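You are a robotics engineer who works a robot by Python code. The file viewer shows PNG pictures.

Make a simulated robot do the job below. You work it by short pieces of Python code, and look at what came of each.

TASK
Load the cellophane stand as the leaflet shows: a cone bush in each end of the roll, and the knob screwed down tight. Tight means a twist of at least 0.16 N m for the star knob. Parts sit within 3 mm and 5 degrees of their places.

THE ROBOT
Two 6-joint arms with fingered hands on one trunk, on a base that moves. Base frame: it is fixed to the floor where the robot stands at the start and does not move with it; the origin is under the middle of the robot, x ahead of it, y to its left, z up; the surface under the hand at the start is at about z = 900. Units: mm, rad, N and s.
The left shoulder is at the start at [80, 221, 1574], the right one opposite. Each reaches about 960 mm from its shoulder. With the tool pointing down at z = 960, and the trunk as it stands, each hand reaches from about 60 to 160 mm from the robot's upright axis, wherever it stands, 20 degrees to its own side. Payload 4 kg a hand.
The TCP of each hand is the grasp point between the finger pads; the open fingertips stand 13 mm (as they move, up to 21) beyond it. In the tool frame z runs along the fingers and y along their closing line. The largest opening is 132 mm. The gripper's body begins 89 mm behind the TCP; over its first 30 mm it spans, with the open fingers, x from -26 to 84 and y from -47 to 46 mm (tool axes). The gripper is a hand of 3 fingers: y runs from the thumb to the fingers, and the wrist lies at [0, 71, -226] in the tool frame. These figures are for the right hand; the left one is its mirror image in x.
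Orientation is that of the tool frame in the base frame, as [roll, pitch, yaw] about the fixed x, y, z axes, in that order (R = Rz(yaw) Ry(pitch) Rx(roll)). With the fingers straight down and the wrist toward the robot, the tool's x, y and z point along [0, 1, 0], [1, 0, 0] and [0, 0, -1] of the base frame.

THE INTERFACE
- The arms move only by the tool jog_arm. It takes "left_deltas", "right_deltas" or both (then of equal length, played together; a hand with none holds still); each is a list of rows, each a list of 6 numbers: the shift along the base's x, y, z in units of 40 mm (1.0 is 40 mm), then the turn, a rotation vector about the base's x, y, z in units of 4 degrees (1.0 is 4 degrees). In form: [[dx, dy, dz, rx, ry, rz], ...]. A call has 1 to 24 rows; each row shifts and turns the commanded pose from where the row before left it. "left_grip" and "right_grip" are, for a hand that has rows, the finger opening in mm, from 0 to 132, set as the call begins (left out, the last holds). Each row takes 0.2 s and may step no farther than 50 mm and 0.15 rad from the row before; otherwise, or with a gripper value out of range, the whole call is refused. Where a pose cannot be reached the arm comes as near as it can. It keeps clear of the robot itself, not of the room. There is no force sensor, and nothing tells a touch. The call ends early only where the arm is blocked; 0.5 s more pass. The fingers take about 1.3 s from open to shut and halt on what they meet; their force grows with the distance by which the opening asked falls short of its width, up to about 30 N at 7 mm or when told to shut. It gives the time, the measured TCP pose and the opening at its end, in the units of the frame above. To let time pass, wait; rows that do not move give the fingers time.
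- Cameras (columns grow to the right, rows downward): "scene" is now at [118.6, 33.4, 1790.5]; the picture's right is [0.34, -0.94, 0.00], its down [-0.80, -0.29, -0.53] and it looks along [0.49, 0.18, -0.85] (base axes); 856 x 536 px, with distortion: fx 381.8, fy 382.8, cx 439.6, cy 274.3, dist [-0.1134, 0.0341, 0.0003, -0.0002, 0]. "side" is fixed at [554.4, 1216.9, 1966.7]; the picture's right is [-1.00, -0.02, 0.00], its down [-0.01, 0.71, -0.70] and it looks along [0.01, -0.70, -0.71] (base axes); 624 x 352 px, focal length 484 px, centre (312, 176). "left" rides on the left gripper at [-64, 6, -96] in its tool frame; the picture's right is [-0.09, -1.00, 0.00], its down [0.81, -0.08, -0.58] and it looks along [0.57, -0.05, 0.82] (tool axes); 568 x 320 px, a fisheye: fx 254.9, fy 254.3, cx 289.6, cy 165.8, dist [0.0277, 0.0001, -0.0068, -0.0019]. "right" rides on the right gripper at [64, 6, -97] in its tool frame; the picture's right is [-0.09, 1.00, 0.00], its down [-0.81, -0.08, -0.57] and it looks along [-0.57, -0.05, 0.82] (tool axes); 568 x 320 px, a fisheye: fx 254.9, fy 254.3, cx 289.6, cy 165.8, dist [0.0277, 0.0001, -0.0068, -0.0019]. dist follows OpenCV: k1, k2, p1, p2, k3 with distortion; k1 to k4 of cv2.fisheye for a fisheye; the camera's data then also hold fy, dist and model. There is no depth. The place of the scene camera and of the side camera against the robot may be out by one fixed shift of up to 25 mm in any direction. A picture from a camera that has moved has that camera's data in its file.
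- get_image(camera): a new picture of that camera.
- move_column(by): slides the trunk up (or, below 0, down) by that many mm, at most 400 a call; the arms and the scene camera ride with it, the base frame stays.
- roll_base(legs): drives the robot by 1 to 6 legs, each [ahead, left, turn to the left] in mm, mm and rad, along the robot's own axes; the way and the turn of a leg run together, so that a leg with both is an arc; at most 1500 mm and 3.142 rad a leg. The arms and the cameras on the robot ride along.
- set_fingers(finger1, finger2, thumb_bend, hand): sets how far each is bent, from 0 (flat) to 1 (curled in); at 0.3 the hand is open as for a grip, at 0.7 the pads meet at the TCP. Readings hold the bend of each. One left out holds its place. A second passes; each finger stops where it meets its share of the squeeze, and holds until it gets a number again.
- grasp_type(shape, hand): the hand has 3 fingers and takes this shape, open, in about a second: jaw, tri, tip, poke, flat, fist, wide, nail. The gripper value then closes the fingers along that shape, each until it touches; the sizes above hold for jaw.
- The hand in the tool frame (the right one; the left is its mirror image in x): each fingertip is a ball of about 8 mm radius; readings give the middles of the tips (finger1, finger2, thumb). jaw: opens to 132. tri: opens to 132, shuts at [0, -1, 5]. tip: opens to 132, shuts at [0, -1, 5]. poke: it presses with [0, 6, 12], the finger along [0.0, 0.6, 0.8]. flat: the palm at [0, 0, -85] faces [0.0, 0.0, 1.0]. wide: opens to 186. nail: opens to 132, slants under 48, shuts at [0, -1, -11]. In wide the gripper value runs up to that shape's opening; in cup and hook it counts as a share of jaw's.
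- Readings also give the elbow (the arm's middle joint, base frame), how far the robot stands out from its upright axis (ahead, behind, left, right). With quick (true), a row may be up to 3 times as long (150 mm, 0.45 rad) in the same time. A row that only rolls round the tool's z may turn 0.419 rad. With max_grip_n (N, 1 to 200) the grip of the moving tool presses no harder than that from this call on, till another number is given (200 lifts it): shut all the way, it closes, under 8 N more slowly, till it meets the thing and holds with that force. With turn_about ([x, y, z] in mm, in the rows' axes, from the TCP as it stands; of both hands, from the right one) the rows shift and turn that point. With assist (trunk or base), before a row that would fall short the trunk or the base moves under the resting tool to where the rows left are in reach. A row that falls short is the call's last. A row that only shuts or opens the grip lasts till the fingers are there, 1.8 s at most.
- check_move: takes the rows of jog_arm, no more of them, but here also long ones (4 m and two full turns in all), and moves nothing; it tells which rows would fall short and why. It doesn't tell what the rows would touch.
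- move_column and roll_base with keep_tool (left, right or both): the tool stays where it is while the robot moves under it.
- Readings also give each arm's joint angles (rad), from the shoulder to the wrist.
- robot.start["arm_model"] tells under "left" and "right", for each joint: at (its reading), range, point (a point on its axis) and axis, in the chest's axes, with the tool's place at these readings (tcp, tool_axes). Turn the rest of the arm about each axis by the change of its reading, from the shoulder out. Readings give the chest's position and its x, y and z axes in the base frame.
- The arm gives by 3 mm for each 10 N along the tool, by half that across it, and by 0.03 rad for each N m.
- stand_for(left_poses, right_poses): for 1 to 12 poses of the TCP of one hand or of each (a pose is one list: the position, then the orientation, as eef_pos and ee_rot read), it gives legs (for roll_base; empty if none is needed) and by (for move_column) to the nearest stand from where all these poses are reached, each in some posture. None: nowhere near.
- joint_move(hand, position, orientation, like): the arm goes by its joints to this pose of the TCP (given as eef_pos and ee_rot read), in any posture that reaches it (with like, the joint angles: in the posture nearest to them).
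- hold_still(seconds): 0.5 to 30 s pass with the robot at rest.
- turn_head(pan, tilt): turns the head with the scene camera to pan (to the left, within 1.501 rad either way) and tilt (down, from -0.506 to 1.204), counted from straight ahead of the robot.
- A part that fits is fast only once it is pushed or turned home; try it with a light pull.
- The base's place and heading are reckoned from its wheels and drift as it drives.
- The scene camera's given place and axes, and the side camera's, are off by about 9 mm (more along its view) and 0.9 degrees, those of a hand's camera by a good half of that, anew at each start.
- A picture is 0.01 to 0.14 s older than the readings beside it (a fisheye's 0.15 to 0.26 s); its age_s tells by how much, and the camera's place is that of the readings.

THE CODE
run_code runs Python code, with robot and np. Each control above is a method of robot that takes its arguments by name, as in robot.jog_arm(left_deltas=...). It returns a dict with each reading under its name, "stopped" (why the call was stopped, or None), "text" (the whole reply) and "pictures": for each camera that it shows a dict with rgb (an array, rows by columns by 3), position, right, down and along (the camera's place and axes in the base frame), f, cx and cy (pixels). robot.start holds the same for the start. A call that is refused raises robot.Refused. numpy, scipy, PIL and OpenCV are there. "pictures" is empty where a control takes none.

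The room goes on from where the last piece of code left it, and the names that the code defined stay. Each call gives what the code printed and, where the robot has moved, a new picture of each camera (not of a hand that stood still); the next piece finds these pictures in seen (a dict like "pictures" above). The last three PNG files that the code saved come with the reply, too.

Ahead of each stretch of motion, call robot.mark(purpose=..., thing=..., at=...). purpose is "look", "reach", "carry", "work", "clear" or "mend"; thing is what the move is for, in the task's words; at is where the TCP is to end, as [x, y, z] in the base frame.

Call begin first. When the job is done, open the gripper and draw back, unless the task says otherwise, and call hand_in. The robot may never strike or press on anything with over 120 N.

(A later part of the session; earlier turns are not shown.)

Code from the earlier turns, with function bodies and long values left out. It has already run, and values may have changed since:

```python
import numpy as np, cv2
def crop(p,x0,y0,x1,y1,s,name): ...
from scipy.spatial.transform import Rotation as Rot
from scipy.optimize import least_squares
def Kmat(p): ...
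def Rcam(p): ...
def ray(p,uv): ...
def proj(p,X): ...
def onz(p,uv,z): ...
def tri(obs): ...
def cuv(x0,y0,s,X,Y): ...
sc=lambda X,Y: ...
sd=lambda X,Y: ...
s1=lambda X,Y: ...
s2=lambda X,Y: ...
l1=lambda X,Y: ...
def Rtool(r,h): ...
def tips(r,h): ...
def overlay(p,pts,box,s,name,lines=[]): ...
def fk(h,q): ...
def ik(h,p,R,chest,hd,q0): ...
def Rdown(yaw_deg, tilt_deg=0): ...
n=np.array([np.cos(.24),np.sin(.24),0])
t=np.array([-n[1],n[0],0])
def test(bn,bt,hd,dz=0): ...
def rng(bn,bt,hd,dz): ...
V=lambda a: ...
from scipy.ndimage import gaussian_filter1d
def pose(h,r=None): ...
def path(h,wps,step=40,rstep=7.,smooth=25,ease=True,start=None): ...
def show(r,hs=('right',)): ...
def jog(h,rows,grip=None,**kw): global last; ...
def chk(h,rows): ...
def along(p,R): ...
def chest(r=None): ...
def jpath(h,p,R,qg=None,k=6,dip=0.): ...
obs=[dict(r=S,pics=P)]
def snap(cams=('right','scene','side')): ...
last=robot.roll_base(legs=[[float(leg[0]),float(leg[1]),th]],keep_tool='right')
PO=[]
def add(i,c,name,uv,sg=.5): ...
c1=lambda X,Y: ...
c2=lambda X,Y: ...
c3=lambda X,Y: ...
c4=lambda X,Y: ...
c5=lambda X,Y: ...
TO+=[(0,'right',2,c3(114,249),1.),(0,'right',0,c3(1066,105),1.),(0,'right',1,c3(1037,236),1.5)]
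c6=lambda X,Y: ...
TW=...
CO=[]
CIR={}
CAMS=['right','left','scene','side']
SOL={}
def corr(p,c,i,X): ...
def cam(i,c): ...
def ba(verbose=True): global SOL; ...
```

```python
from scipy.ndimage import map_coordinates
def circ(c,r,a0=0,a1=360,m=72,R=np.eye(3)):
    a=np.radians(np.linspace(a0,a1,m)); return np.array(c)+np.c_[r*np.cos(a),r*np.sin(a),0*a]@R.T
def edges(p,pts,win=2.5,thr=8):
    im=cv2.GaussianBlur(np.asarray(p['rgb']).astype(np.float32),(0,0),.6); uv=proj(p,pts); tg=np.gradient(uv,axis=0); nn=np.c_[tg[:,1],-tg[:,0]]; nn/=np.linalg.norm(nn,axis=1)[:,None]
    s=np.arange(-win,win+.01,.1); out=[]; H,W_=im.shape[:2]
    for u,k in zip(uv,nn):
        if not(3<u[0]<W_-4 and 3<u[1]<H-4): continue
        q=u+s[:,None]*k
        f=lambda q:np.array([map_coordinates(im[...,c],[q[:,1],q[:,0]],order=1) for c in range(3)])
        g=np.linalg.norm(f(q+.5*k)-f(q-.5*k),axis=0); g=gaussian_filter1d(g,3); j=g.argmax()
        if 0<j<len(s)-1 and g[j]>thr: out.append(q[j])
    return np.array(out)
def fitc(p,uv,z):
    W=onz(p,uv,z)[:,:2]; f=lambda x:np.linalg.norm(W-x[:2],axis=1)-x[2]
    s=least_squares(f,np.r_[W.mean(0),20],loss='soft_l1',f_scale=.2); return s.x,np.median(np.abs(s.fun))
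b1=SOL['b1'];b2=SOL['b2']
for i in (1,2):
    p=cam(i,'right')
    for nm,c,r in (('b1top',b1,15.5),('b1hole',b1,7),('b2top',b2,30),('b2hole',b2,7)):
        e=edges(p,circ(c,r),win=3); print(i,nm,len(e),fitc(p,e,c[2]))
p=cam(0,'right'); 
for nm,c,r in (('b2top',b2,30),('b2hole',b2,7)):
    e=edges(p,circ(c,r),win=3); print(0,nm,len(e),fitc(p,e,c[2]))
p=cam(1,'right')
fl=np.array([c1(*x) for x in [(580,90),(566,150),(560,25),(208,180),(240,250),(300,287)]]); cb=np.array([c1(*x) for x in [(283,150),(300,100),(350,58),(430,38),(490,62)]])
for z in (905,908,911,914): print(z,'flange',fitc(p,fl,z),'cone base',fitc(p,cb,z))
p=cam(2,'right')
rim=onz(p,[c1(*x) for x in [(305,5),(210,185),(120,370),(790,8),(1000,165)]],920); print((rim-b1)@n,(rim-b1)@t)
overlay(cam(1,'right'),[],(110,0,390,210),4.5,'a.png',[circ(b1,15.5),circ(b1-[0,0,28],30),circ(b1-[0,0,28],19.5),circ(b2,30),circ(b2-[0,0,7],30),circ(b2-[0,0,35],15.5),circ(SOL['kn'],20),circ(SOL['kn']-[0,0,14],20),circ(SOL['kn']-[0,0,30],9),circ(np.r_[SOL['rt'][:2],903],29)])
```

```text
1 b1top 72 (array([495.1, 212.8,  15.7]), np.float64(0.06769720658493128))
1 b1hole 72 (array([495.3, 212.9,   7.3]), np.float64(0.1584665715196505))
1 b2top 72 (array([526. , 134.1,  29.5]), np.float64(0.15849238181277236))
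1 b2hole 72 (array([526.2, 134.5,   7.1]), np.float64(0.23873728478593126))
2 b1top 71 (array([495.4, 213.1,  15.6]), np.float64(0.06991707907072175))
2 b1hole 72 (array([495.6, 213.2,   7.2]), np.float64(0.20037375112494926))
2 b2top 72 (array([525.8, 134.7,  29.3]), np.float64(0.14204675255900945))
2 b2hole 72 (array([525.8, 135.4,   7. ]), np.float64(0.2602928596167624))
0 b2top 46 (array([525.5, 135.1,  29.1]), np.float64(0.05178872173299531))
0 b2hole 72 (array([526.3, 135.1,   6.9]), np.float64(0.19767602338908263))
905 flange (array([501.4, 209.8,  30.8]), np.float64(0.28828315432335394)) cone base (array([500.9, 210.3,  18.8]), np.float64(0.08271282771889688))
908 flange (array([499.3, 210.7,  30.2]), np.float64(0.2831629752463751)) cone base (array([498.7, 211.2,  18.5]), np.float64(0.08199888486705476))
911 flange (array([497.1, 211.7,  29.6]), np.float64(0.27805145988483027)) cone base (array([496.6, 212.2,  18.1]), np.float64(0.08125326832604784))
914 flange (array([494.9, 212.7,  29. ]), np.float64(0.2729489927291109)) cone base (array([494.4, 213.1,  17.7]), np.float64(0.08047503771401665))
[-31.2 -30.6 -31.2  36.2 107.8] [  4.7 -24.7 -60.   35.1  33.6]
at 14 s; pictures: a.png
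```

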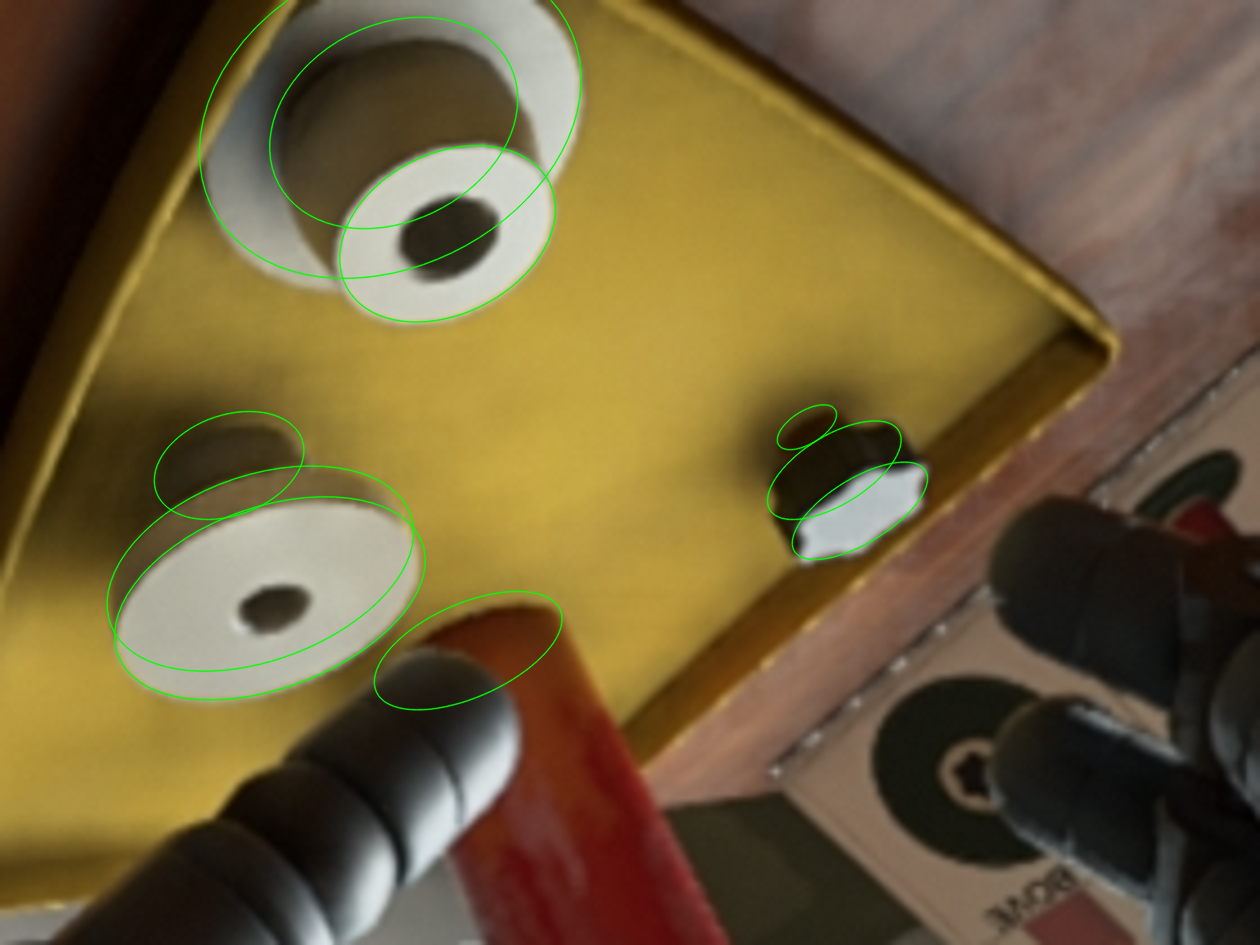

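```python
def intool(i,c,h='right'):
    p=dict(cam(i,c)); T,R=pose(h,obs[i]['r'])
    if i<2: o=SOL['odo']; Q=Rot.from_euler('z',o[2]/1000).as_matrix(); T=Q@T+[o[0],o[1],0]; R=Q@R
    p['position']=R.T@(p['position']-T)
    for k in('right','down','along'): p[k]=R.T@p[k]
    return p
print('box',tri([(intool(0,'scene'),sc(905,505)),(intool(1,'scene'),c5(140,595))]))
print('cam',intool(2,'right')['position'])
RG=Rdown(131,33)
xh=np.r_[np.cos(np.radians(131)),np.sin(np.radians(131)),0]
b1=np.array([495.4,213.0,938.1])
F=np.array([[12.1,23,4.7],[-12,22.4,5.5],[-.5,-24.4,3.2]])@RG.T
pG=b1-xh*((F[:2].mean(0)@xh+F[2]@xh)/2)-1*RG[:,1]; pG[2]=923.2-F[0,2]
print(pG,pG+F-b1)
rows=path('right',[(pG+[0,0,32],RG)],step=25,rstep=6)
r=robot.check_move(right_deltas=rows); print(r['text'][:200])
if 'every row' in r['text']:
    robot.mark(purpose='reach',thing='lower cone bush',at=list(pG))
    jog('right',rows,grip=45)
    snap()
    p=cam(3,'right')
    e=edges(p,circ(b1,15.6),win=4); print(fitc(p,e,b1[2]))
    overlay(p,tips(last,'right'),(140,0,440,220),4,'a.png',[circ(b1,15.6),circ(b1-[0,0,24.6],29),circ(b1-[0,0,32],29),circ(b1-[0,0,24.6],17.8)])
```

```text
box (array([ -45.9,    0.4, -120. ]), [0.4630678710425142, 0.4630678710424877])
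cam [ 62.7  12.3 -95.1]
[493.  214.2 933.7] [[ 10.   22.  -14.9]
 [ 23.1   6.   -2.4]
 [-19.4 -16.4  -6.8]]
every row is in reach
right fingertips at the last pose, as now bent (base frame): [[511.0, 240.0, 955.0], [524.0, 224.0, 969.0], [468.0, 190.0, 963.0]]
right [492.7 215.8 966.5] [180.   33.1 131. ] w 45.7 q [0.159, -0.108, 0.0, 1.669, -0.841, -1.827, -0.541]
t 15.9 stopped None base [-2.1, 524.8, 0.226] chest [-0.2, 529.5, 1574.5]
obs 3
(array([495.7, 215.1,  15.6]), np.float64(0.10914667589514693))
at 16 s; pictures: scene, right, side, a.png
```

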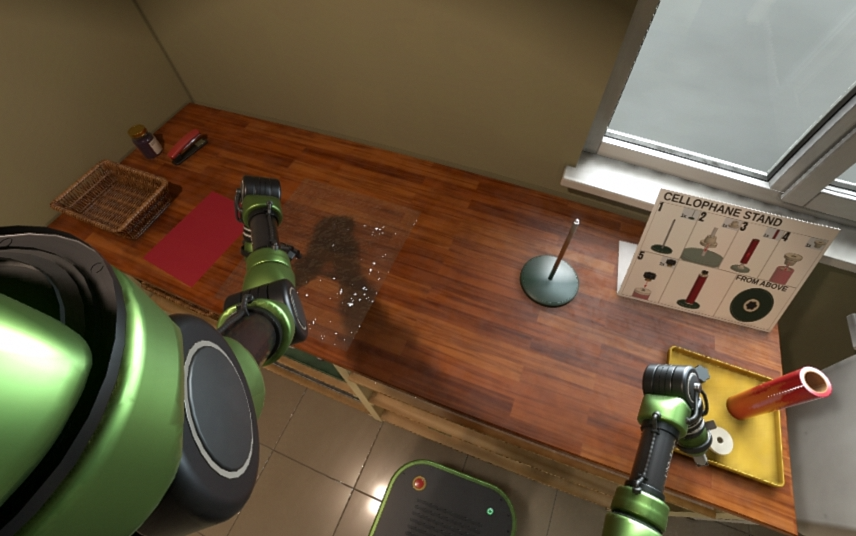

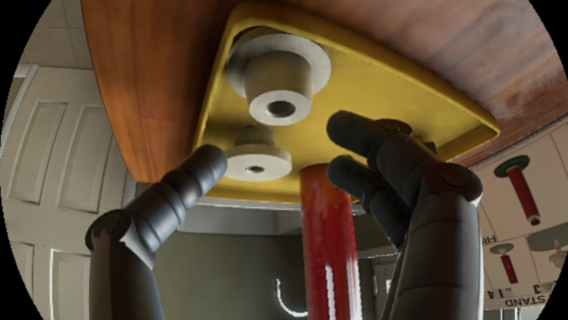

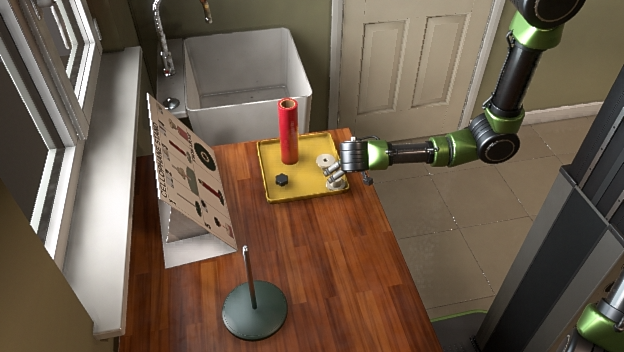

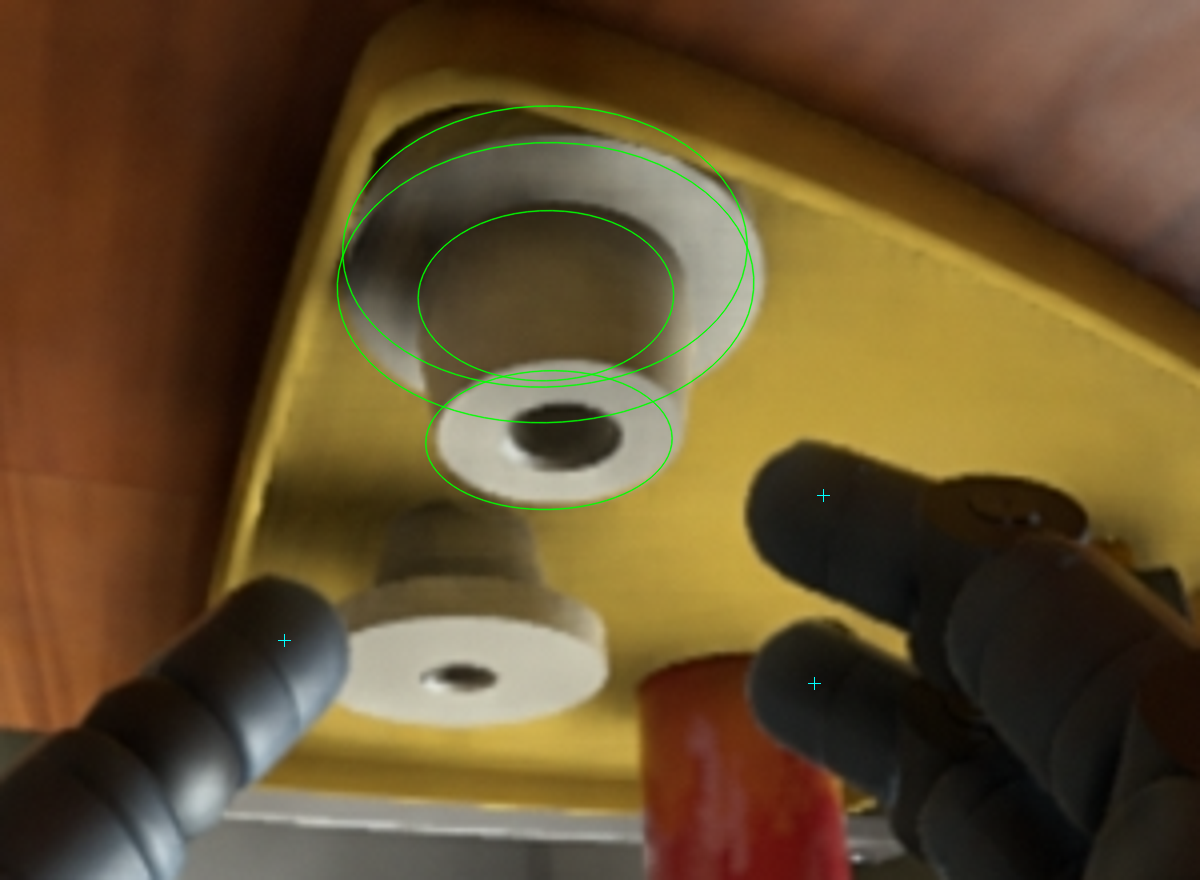

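```python
def fitobj(p,c0,parts,free_tilt=False,R0=np.eye(3),it=3,win=3):
    # parts: (dz, r, a0, a1); returns centre and axes
    c=np.array(c0,float);R=R0.copy()
    for k in range(it):
        E=[edges(p,circ(c+dz*R[:,2],r,a0,a1,max(12,int((a1-a0)/5)),R),win=win if k==0 else 1.8) for dz,r,a0,a1 in parts]
        D=[ray(p,e).reshape(-1,3) if len(e) else None for e in E]; o=p['position']
        def f(x):
            Rx=Rot.from_rotvec(R@np.r_[x[3:5]/100,0]).as_matrix()@R if free_tilt else R; out=[]
            for (dz,r,_,_),d in zip(parts,D):
                if d is None: continue
                ce=x[:3]+dz*Rx[:,2]; nz=Rx[:,2]; W=o+d*(((ce-o)@nz)/(d@nz))[:,None]; v=W-ce; Q=ce+v/np.linalg.norm(v,axis=1)[:,None]*r
                tg=np.cross(nz,v); nn=np.cross(tg,Q-o); nn/=np.linalg.norm(nn,axis=1)[:,None]; out.append((nn*d).sum(1)*p['f'])
            return np.concatenate(out)
        s=least_squares(f,np.r_[c,0,0] if free_tilt else c,loss='cauchy',f_scale=.3); c=s.x[:3]
        if free_tilt: R=Rot.from_rotvec(R@np.r_[s.x[3:5]/100,0]).as_matrix()@R
    print('fit',np.round(c,1),'axis',np.round(R[:,2],3).tolist(),'med px',round(float(np.median(np.abs(s.fun))),2),[len(e) for e in E]); return c,R
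p=cam(3,'right')
c,_=fitobj(p,[495.7,215.1,938.1],[(0,15.6,0,360),(-24.6,29.1,20,240),(-24.6,17.8,60,200)])
fitobj(p,[526.2,136.6,938.2],[(0,29.1,-60,200),(-7,29.1,70,180)],win=4)
pG=c-xh*((F[:2].mean(0)@xh+F[2]@xh)/2)-1*RG[:,1]; pG[2]=c[2]-14.9-F[0,2]
print(pG)
if np.linalg.norm(c-b1)<4:
    jog('right',path('right',[(pG,RG)],step=13))
    snap(('right',))
    p=cam(4,'right'); c,_=fitobj(p,c,[(0,15.6,0,360),(-24.6,29.1,60,200),(-24.6,17.8,70,190)])
    print(tips(last,'right')-c)
    overlay(p,tips(last,'right'),(140,30,440,250),4,'a.png',[circ(c,15.6),circ(c-[0,0,24.6],29.1),circ(c-[0,0,32],29.1),circ(c-[0,0,24.6],17.8)])
```

```text
fit [496.1 214.5 937.6] axis [0.0, 0.0, 1.0] med px 0.28 [70, 40, 24]
fit [524.  139.1 939.3] axis [0.0, 0.0, 1.0] med px 0.23 [49, 18]
[493.8 215.7 933.2]
right [493.  212.8 937.1] [-179.5   33.4  131. ] w 46.7 q [0.162, -0.087, 0.0, 1.555, -0.831, -1.765, -0.471]
t 17.2 stopped None base [-2.1, 524.8, 0.226] chest [-0.9, 529.9, 1573.7]
obs 4
fit [496.7 215.3 937.2] axis [0.0, 0.0, 1.0] med px 0.19 [72, 18, 21]
[[ 15.3  23.4 -12.1]
 [ 28.2   7.9   2.4]
 [-26.4 -25.3  -3.2]]
at 17 s; pictures: scene, right, side, a.png
```

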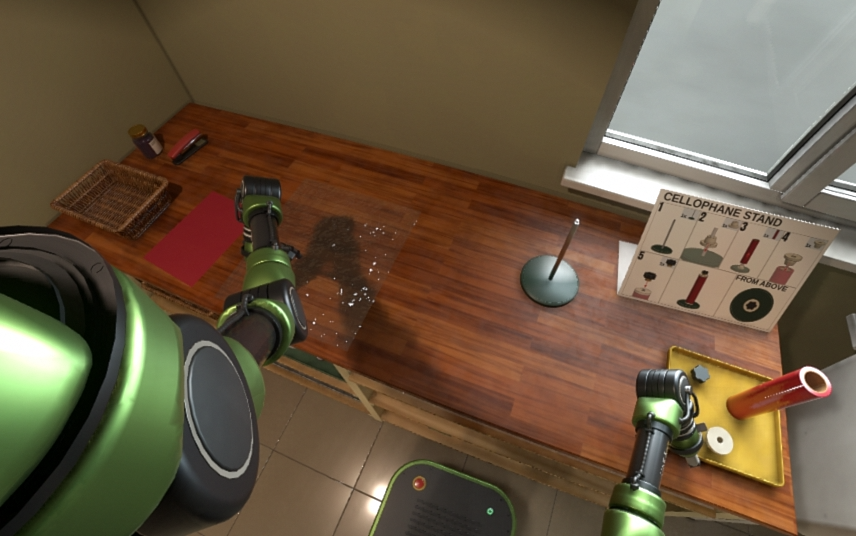

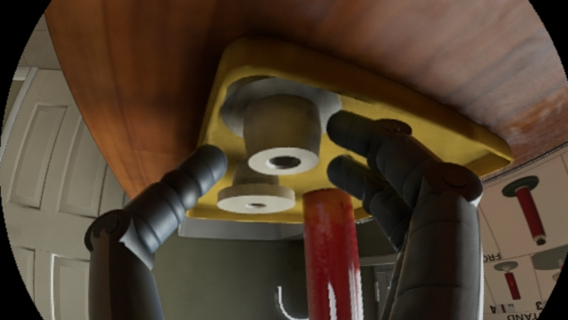

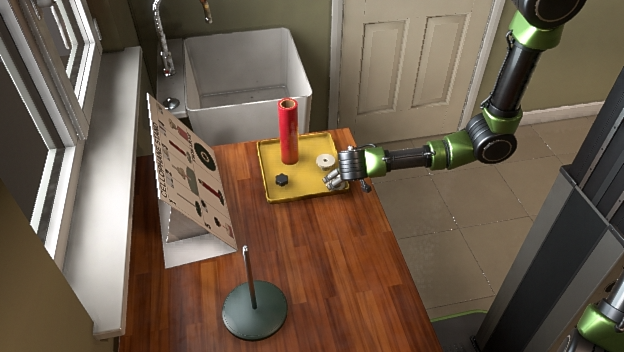

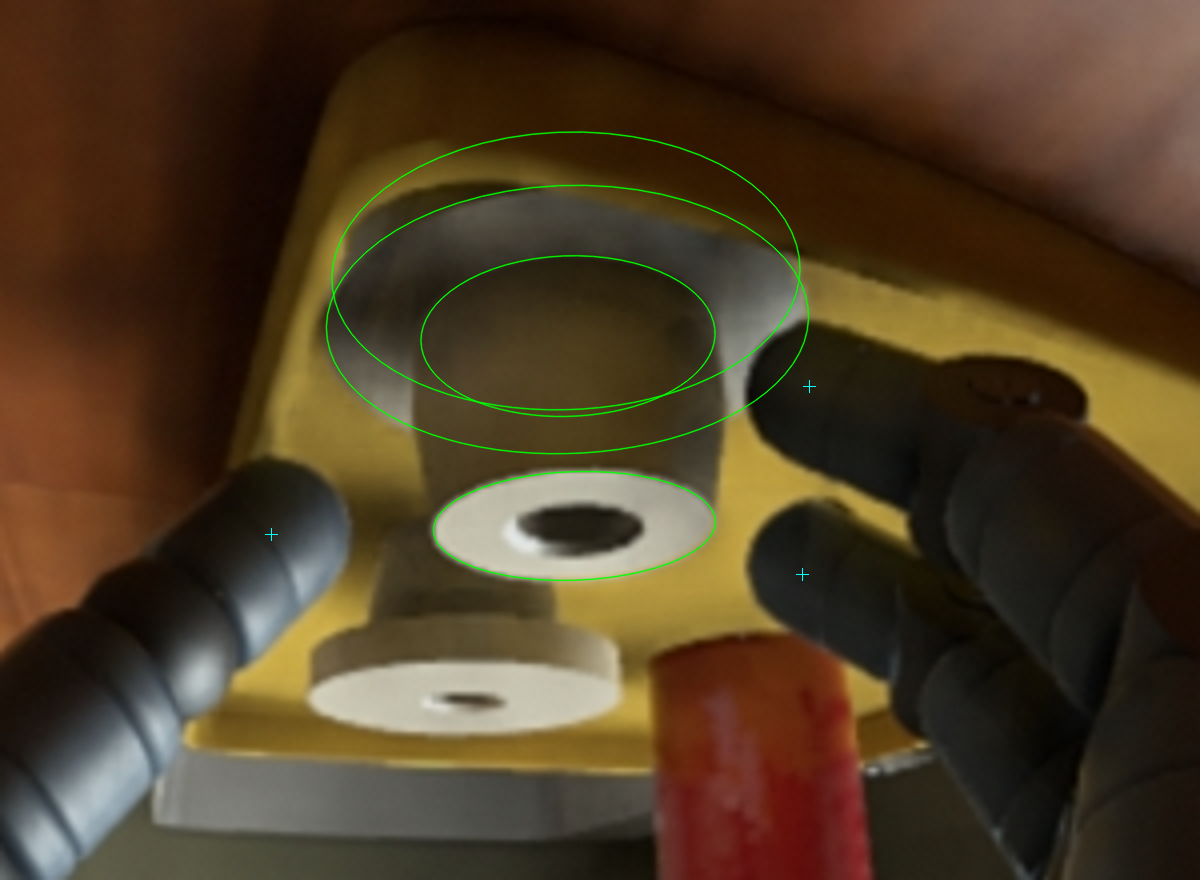

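```python
g=robot.get_image(camera='right'); print(g['text']); print(last['text'])
print(g['pictures']['right']['position'],obs[4]['pics']['right']['position'],seen['right']['position'])
crop(seen['side'],305,130,395,210,10,'a.png')
```

```text
taken
time_s: 17.2
left_eef_pos: [293.5, 1205.0, 985.5]
left_ee_rot: [-3.14, 0.003, 1.795]
left_gripper_width: 132.0
left_shape: jaw
left_bend: [0.3, 0.3, 0.3]
left_fingertips: [[-12.4, 74.8, 4.0], [12.5, 73.5, 5.7], [0.3, -75.4, 3.6]]
left_joint angles: [0.712, 0.559, 0.0, 0.935, -0.483, -2.011, -0.806]
left_elbow: [161.2, 948.4, 1275.5]
right_eef_pos: [493.0, 212.8, 937.1]
right_ee_rot: [-3.133, 0.583, 2.287]
right_gripper_width: 46.7
right_shape: jaw
right_bend: [0.56, 0.56, 0.56]
right_fingertips: [[12.5, 31.4, 5.9], [-12.3, 30.9, 4.9], [-0.2, -32.1, 4.2]]
right_joint angles: [0.162, -0.087, 0.0, 1.555, -0.831, -1.765, -0.471]
right_elbow: [129.6, 330.3, 1198.7]
right joints allow a turn about the tool's z of: [3.491, -2.269]
trunk travel left (down, up): [-827.0, 13.0]
robot x, y, heading: [-2.1, 524.8, 0.226]
stands out: [580.0, 290.0, 651.0, 449.0]
chest position: [-0.9, 529.9, 1573.7]
chest axes: [[0.9744, 0.225, -0.0012], [-0.225, 0.9743, -0.0016], [0.0009, 0.0019, 1.0]]
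head pan, tilt: [0.346, 1.014]
[428.3 296.9 982.1] [428.3 296.9 982.1] [428.3 296.9 982.1]
at 17 s; pictures: a.png
```

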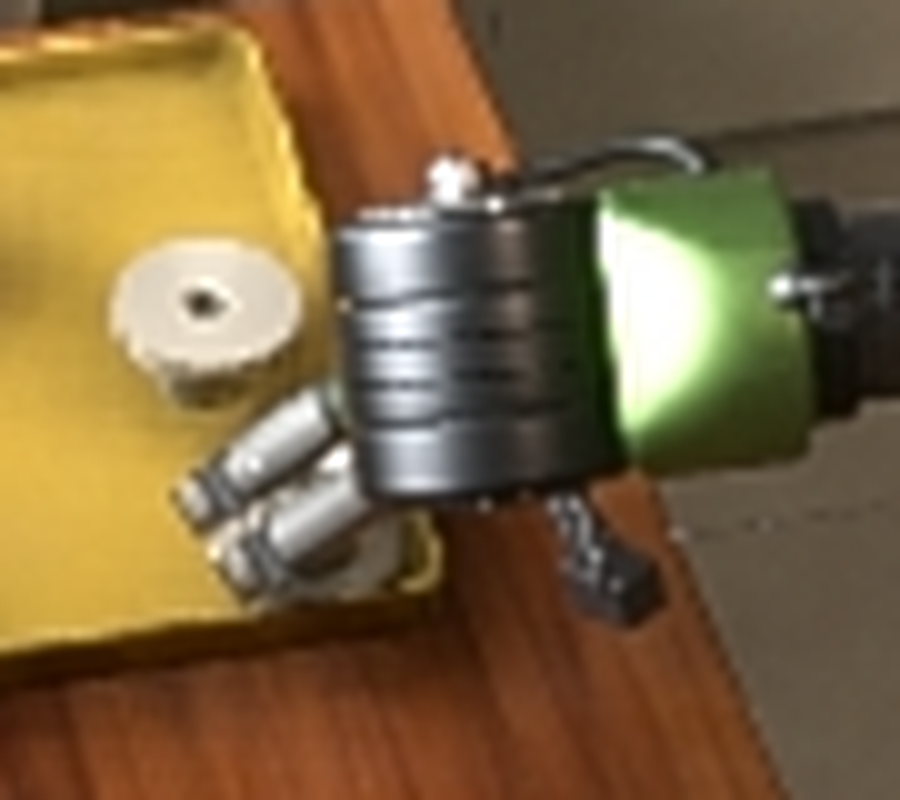

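```python
def gam(p,g=.55):
    q=dict(p); q['rgb']=(255*(np.asarray(p['rgb'])/255.)**g).astype(np.uint8); return q
avg=lambda c,k=5: np.mean([robot.get_image(camera=c)['pictures'][c]['rgb'].astype(float) for _ in range(k)],0)
p=cam(4,'right'); p['rgb']=avg('right')
crop(gam(p),190,40,450,200,5,'a.png')
crop(gam(cam(3,'right')),190,10,450,170,5,'b.png')
```

```text
at 17 s; pictures: a.png, b.png
```

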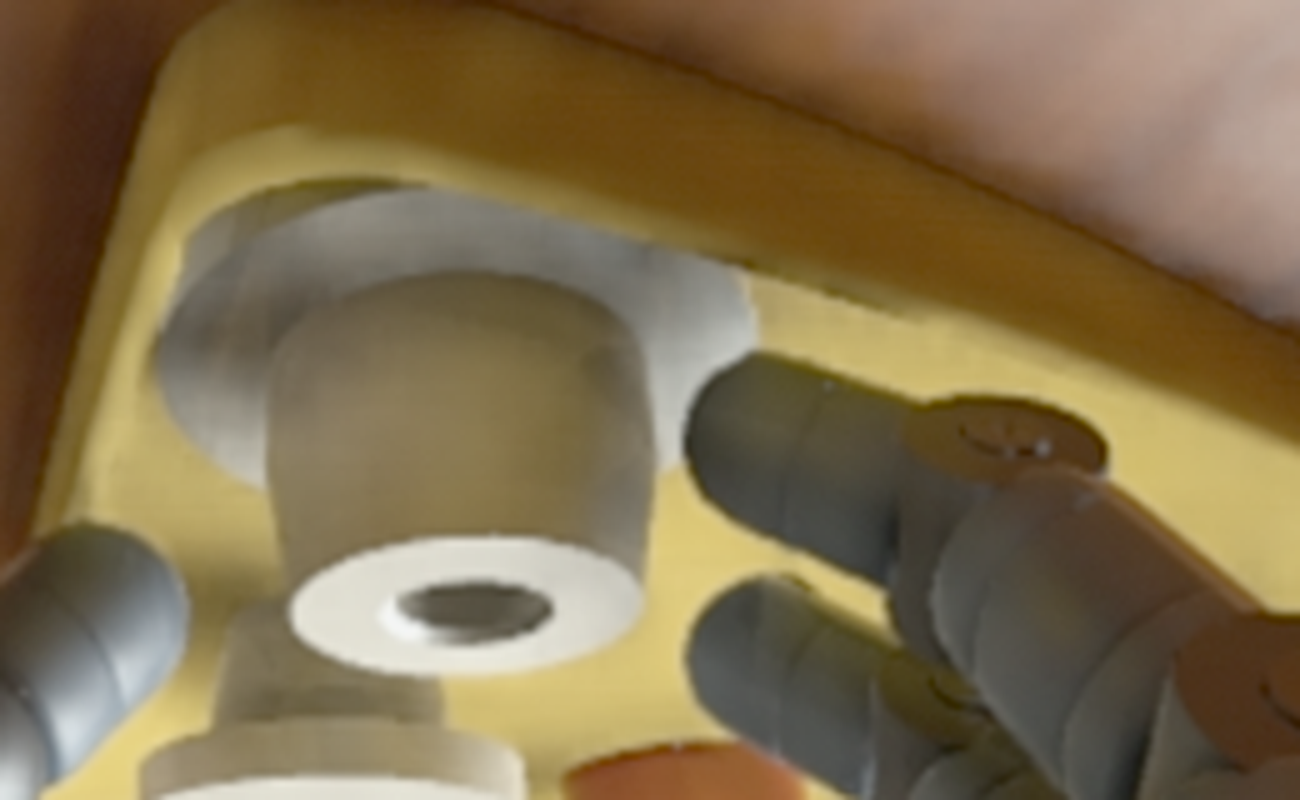

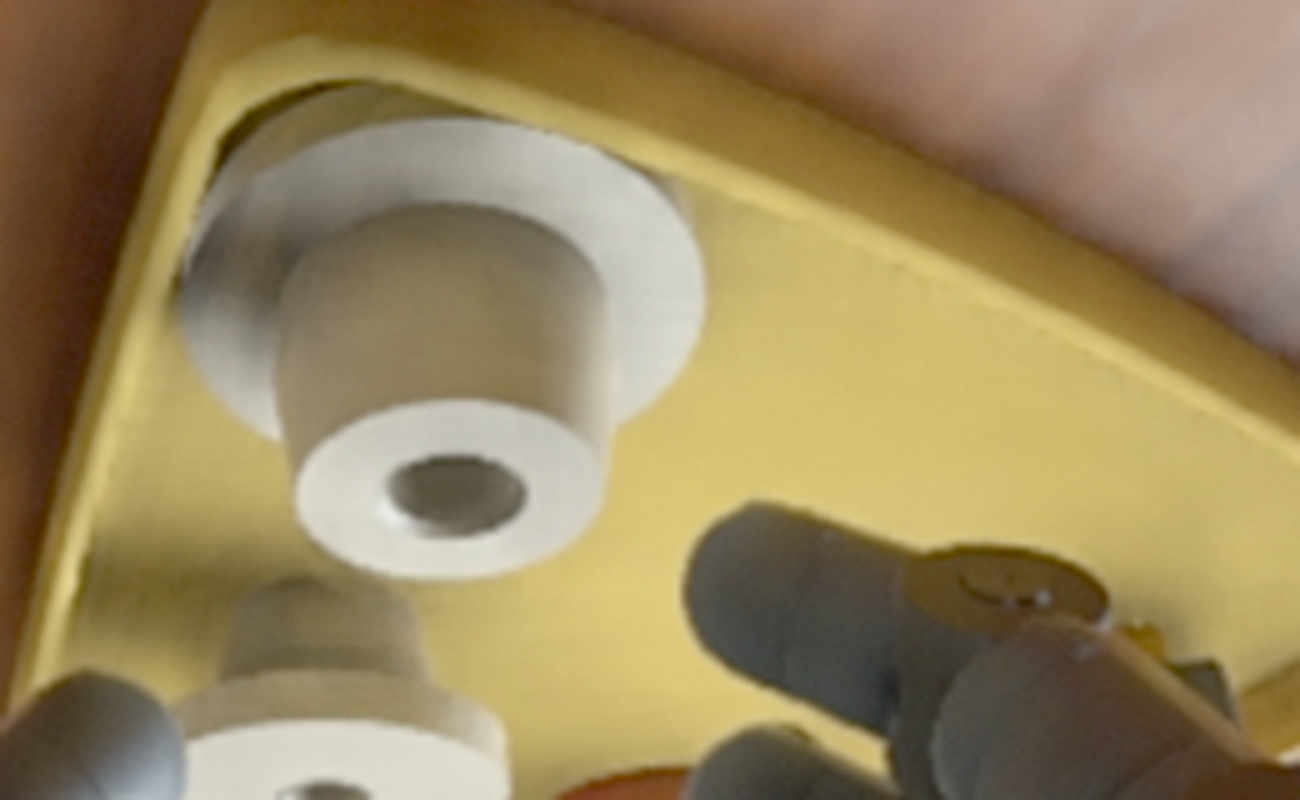

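```python
a4=lambda X,Y:cuv(190,40,5,X,Y); a3=lambda X,Y:cuv(190,10,5,X,Y)
for z in (916,920,924,928):
    o=[]
    for i,bb,uv in ((2,np.array([495.4,213.1,0]),[c1(790,8),c1(1000,165)]),(3,np.array([496.1,214.5,0]),[a3(650,160),a3(1200,412)]),(4,np.array([496.7,215.3,0]),[a4(600,215),a4(1200,398)])):
        o.append((onz(cam(i,'right'),uv,z)-bb)@t)
    o2=[]
    for i,bb,uv in ((2,np.array([495.4,213.1,0]),[c1(305,5),c1(210,185)]),(3,np.array([496.1,214.5,0]),[a3(170,240),a3(70,530)]),(4,np.array([496.7,215.3,0]),[a4(150,260),a4(85,430)])):
        o2.append((onz(cam(i,'right'),uv,z)-bb)@n)
    print(z,o,o2)
for i in range(1,5):
    r=obs[i]['r']; ch,C=chest(r); a,B,_=fk('right',r['right_joint angles']); print(i,ch+C@a,r['right_eef_pos'])
```

```text
916 [array([34.5, 33.1]), array([31.5, 27.8]), array([30.7, 31.5])] [array([-29.6, -29. ]), array([-31.9, -35.3]), array([-32.2, -34.2])]
920 [array([35.2, 33.7]), array([34.4, 30.8]), array([34.8, 35.5])] [array([-31.4, -30.8]), array([-32.2, -35.5]), array([-32.7, -34.6])]
924 [array([35.8, 34.4]), array([37.2, 33.8]), array([38.9, 39.6])] [array([-33.2, -32.6]), array([-32.6, -35.7]), array([-33.1, -34.9])]
928 [array([36.4, 35.1]), array([40.1, 36.8]), array([43.1, 43.7])] [array([-34.9, -34.4]), array([-32.9, -35.9]), array([-33.6, -35.2])]
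1 [ 492.1  216.9 1022.8] [495.5, 218.3, 1021.0]
2 [ 489.2  203.4 1022.8] [492.2, 205.9, 1021.8]
3 [489.9 212.9 967.5] [492.7, 215.8, 966.5]
4 [491.9 211.  936.6] [493.0, 212.8, 937.1]
at 17 s; pictures: none, as the robot has not moved
```

```python
BU=[(0,15.6,0,360),(-24.6,29.1,60,200),(-24.6,17.8,70,190)]
pG=c-xh*((F[:2].mean(0)@xh+F[2]@xh)/2)-1*RG[:,1]; pG[2]=c[2]-14.5-F[0,2]
d=pG-pose('right')[0]; print(d)
jog('right',[list(d/40)+[0,0,0]])
snap(('right',))
p=cam(5,'right'); c,_=fitobj(p,c,BU,win=4)
print(tips(last,'right')-c, c-pose('right')[0])
overlay(gam(p),tips(last,'right'),(140,30,440,250),4,'a.png',[circ(c,15.6),circ(c-[0,0,24.6],29.1),circ(c-[0,0,24.6],17.8)])
```

```text
[ 1.3  3.7 -3.9]
right [495.  215.8 935.7] [-178.8   33.7  131.6] w 47.4 q [0.147, -0.077, 0.0, 1.539, -0.841, -1.777, -0.463]
t 18.0 stopped None base [-2.1, 524.7, 0.226] chest [-1.7, 529.9, 1574.3]
obs 5
fit [497.  215.3 936.4] axis [0.0, 0.0, 1.0] med px 0.22 [72, 21, 18]
[[ 16.9  26.3 -13.1]
 [ 29.9  11.    1.5]
 [-26.5 -23.7  -4.3]] [ 2.  -0.5  0.7]
at 18 s; pictures: scene, side, a.png
```

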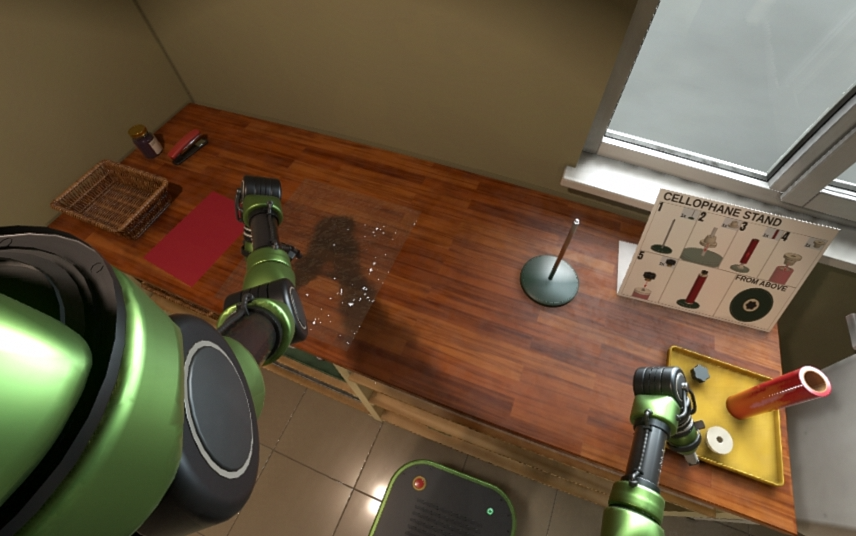

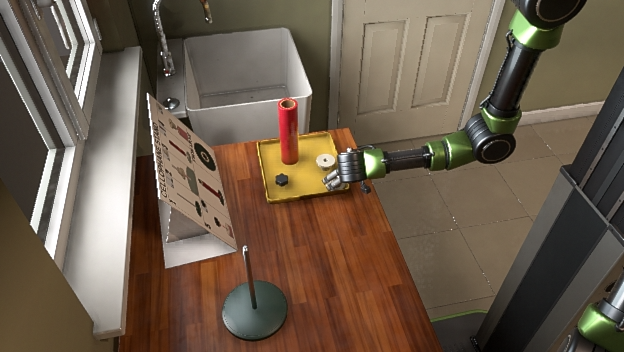

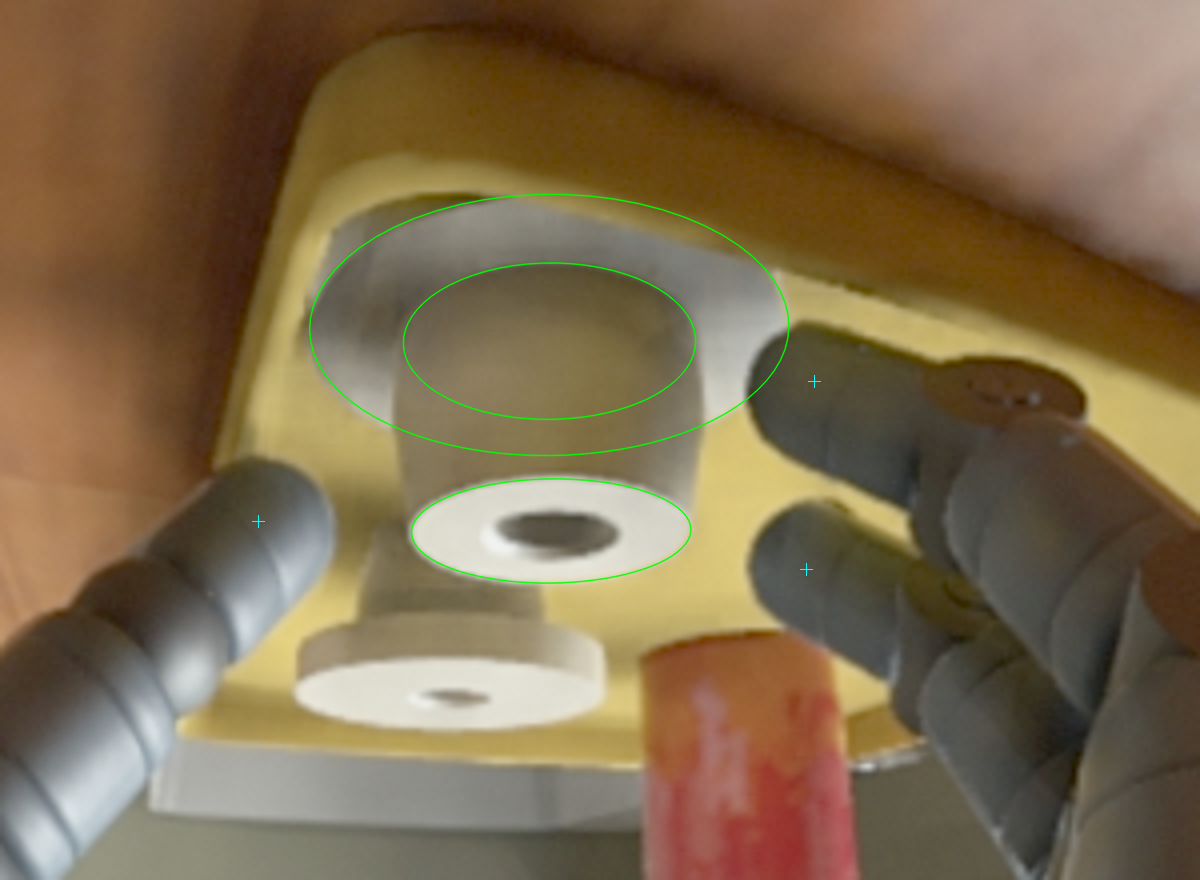

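```python
jog('right',[[0,0,7/40,0,0,0],[0]*6],grip=37,max_grip_n=15)
snap(('right',))
p=cam(6,'right'); c,_=fitobj(p,c,BU,win=4)
print(tips(last,'right')-c, c-pose('right')[0])
overlay(gam(p),tips(last,'right'),(140,30,440,250),4,'a.png',[circ(c,15.6),circ(c-[0,0,24.6],29.1),circ(c-[0,0,24.6],17.8)])
```

```text
right [493.7 216.2 935.6] [180.   33.1 130.9] w 35.5 q [0.154, -0.089, 0.0, 1.56, -0.824, -1.772, -0.469]
t 19.7 stopped None base [-2.1, 524.8, 0.226] chest [0.8, 529.6, 1574.2]
obs 6
fit [495.8 215.1 937.8] axis [0.0, 0.0, 1.0] med px 0.27 [72, 15, 19]
[[ 14.3  24.  -13.3]
 [ 26.7   6.9  -1.5]
 [-20.7 -18.2  -5.4]] [ 2.1 -1.1  2.2]
at 20 s; pictures: scene, right, side, a.png
```

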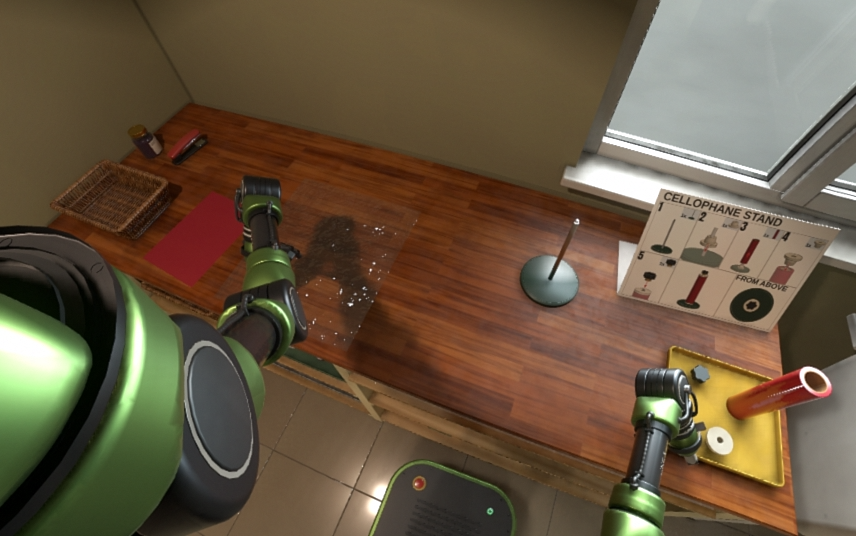

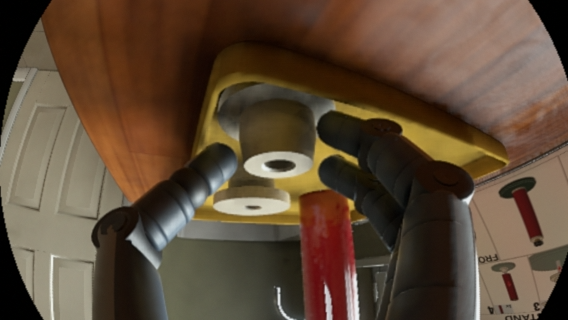

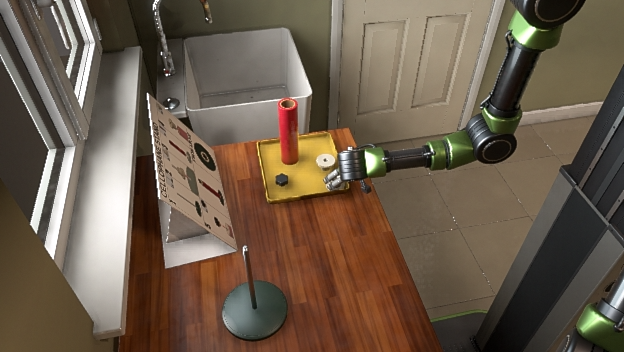

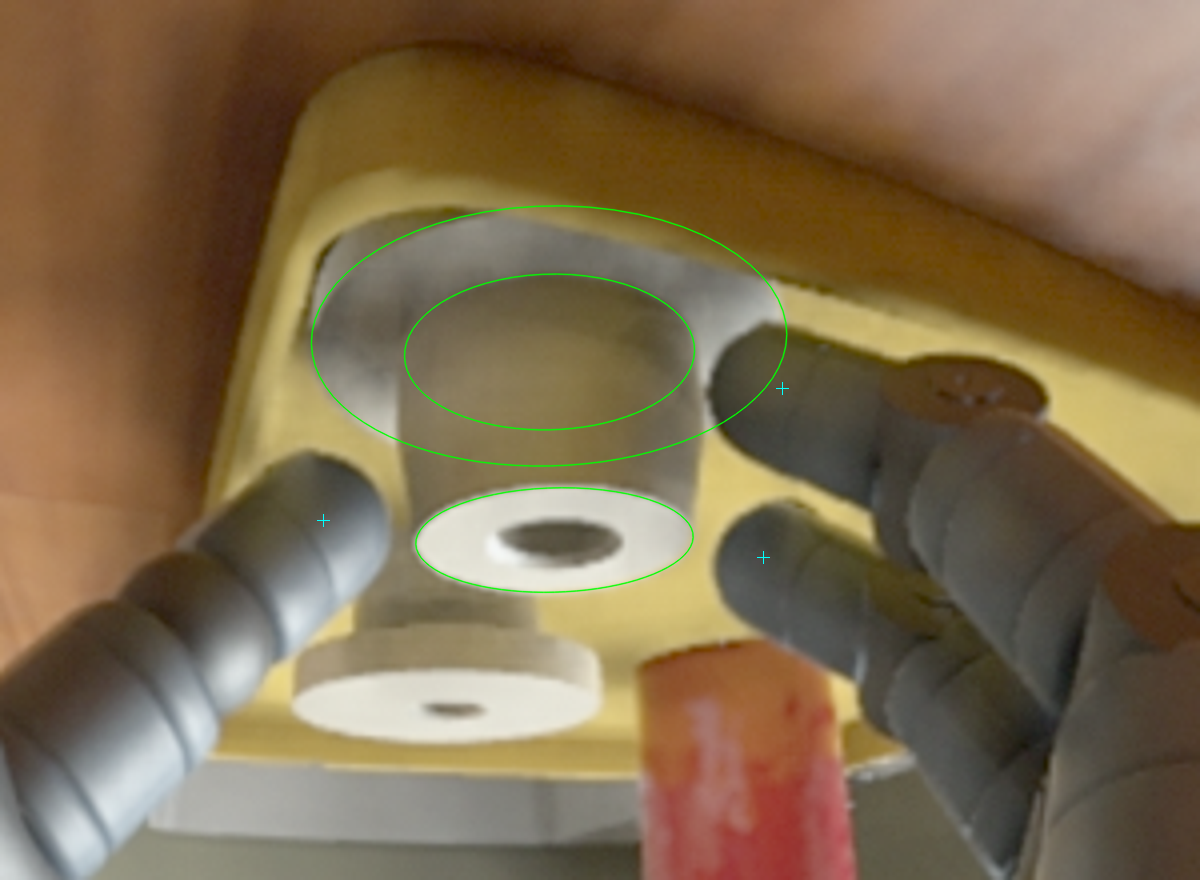

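```python
jog('right',[[0]*6],grip=0,max_grip_n=14)
snap(('right',))
p=cam(7,'right'); c7,R7=fitobj(p,c,BU,win=5,free_tilt=True)
print(tips(last,'right')-c7, c7-pose('right')[0])
overlay(gam(p),tips(last,'right'),(140,30,440,250),4,'a.png',[circ(c7,15.6,R=R7),circ(c7-24.6*R7[:,2],29.1,R=R7),circ(c7-24.6*R7[:,2],17.8,R=R7)])
```

```text
right [493.8 216.2 935.6] [180.   33.1 130.9] w 25.3 q [0.154, -0.089, 0.0, 1.56, -0.824, -1.77, -0.469]
t 20.8 stopped None base [-2.1, 524.8, 0.226] chest [0.8, 529.5, 1574.2]
obs 7
fit [496.  214.4 937.8] axis [0.001, 0.014, 1.0] med px 0.22 [67, 17, 19]
[[  8.7  20.8 -12.4]
 [ 21.4   5.3   0.7]
 [-17.  -13.4  -5.6]] [ 2.2 -1.8  2.2]
at 21 s; pictures: scene, right, side, a.png
```

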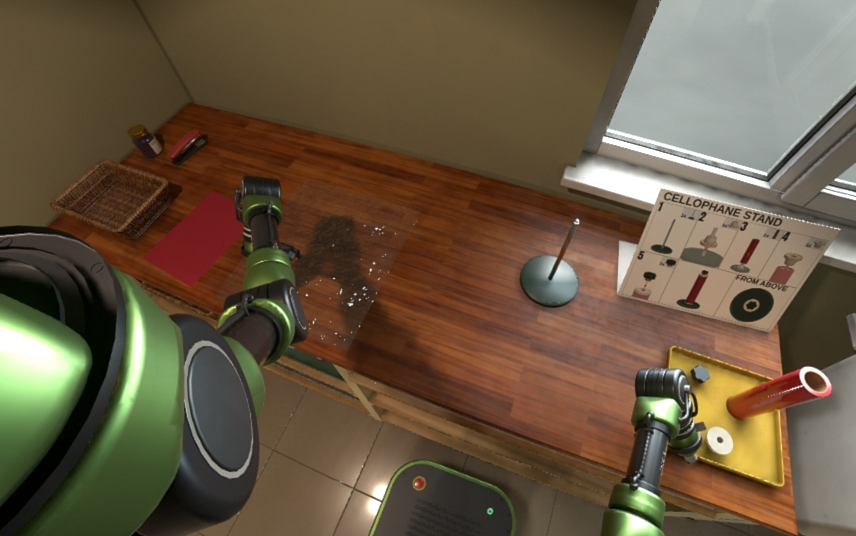

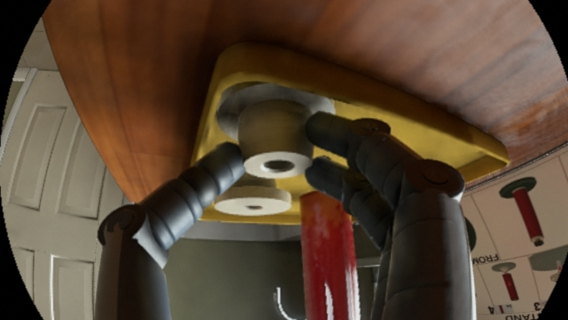

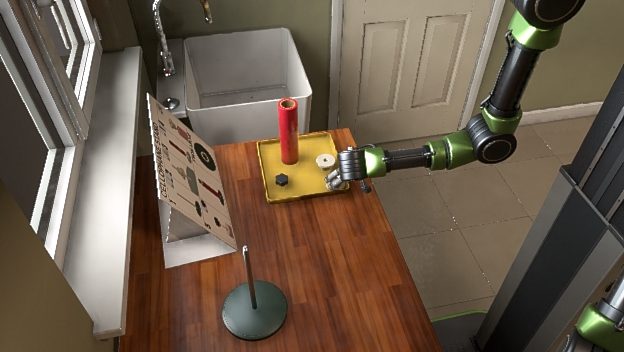

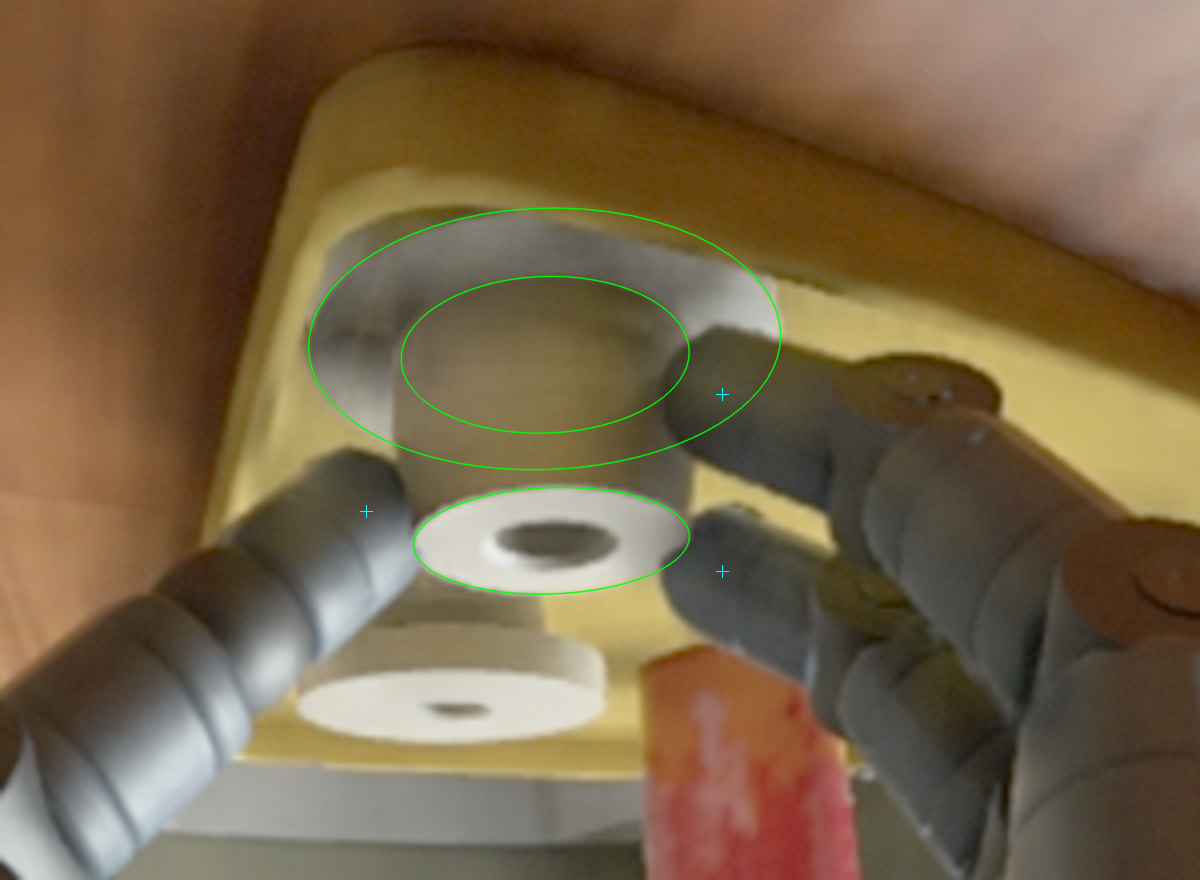

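```python
T7,Rt7=pose('right'); bt=Rt7.T@(c7-T7); bR=Rt7.T@R7
robot.mark(purpose='carry',thing='lower cone bush',at=[703,638,950])
jog('right',path('right',[(T7+[2,0,22],None),(T7+[8,6,60],None)],step=20,smooth=8))
snap(('right',))
BH=[(0,15.6,0,360),(-24.6,29.1,40,220),(-24.6,17.8,70,190),(-31.6,29.1,70,190)]
T,R=pose('right'); p=cam(8,'right'); c8,R8=fitobj(p,T+R@bt,BH,win=3,free_tilt=True,R0=R@bR)
print(bt,R.T@(c8-T))
def bushlines(c,R): return [circ(c,15.6,R=R),circ(c-24.6*R[:,2],29.1,R=R),circ(c-24.6*R[:,2],17.8,R=R),circ(c-31.6*R[:,2],29.1,R=R)]
overlay(gam(p),[],(140,30,440,250),4,'a.png',bushlines(c8,R8))
```

```text
right [502.7 221.6 995.5] [180.   33.1 131. ] w 25.6 q [0.14, -0.086, 0.0, 1.733, -0.857, -1.901, -0.597]
t 22.3 stopped None base [-2.1, 524.8, 0.226] chest [0.9, 529.6, 1574.2]
obs 8
fit [505.1 222.7 997.6] axis [0.015, 0.024, 1.0] med px 0.17 [63, 29, 15, 23]
[-3.5  0.5 -0.3] [-1.8  2.6 -1.3]
at 22 s; pictures: scene, right, side, a.png
```

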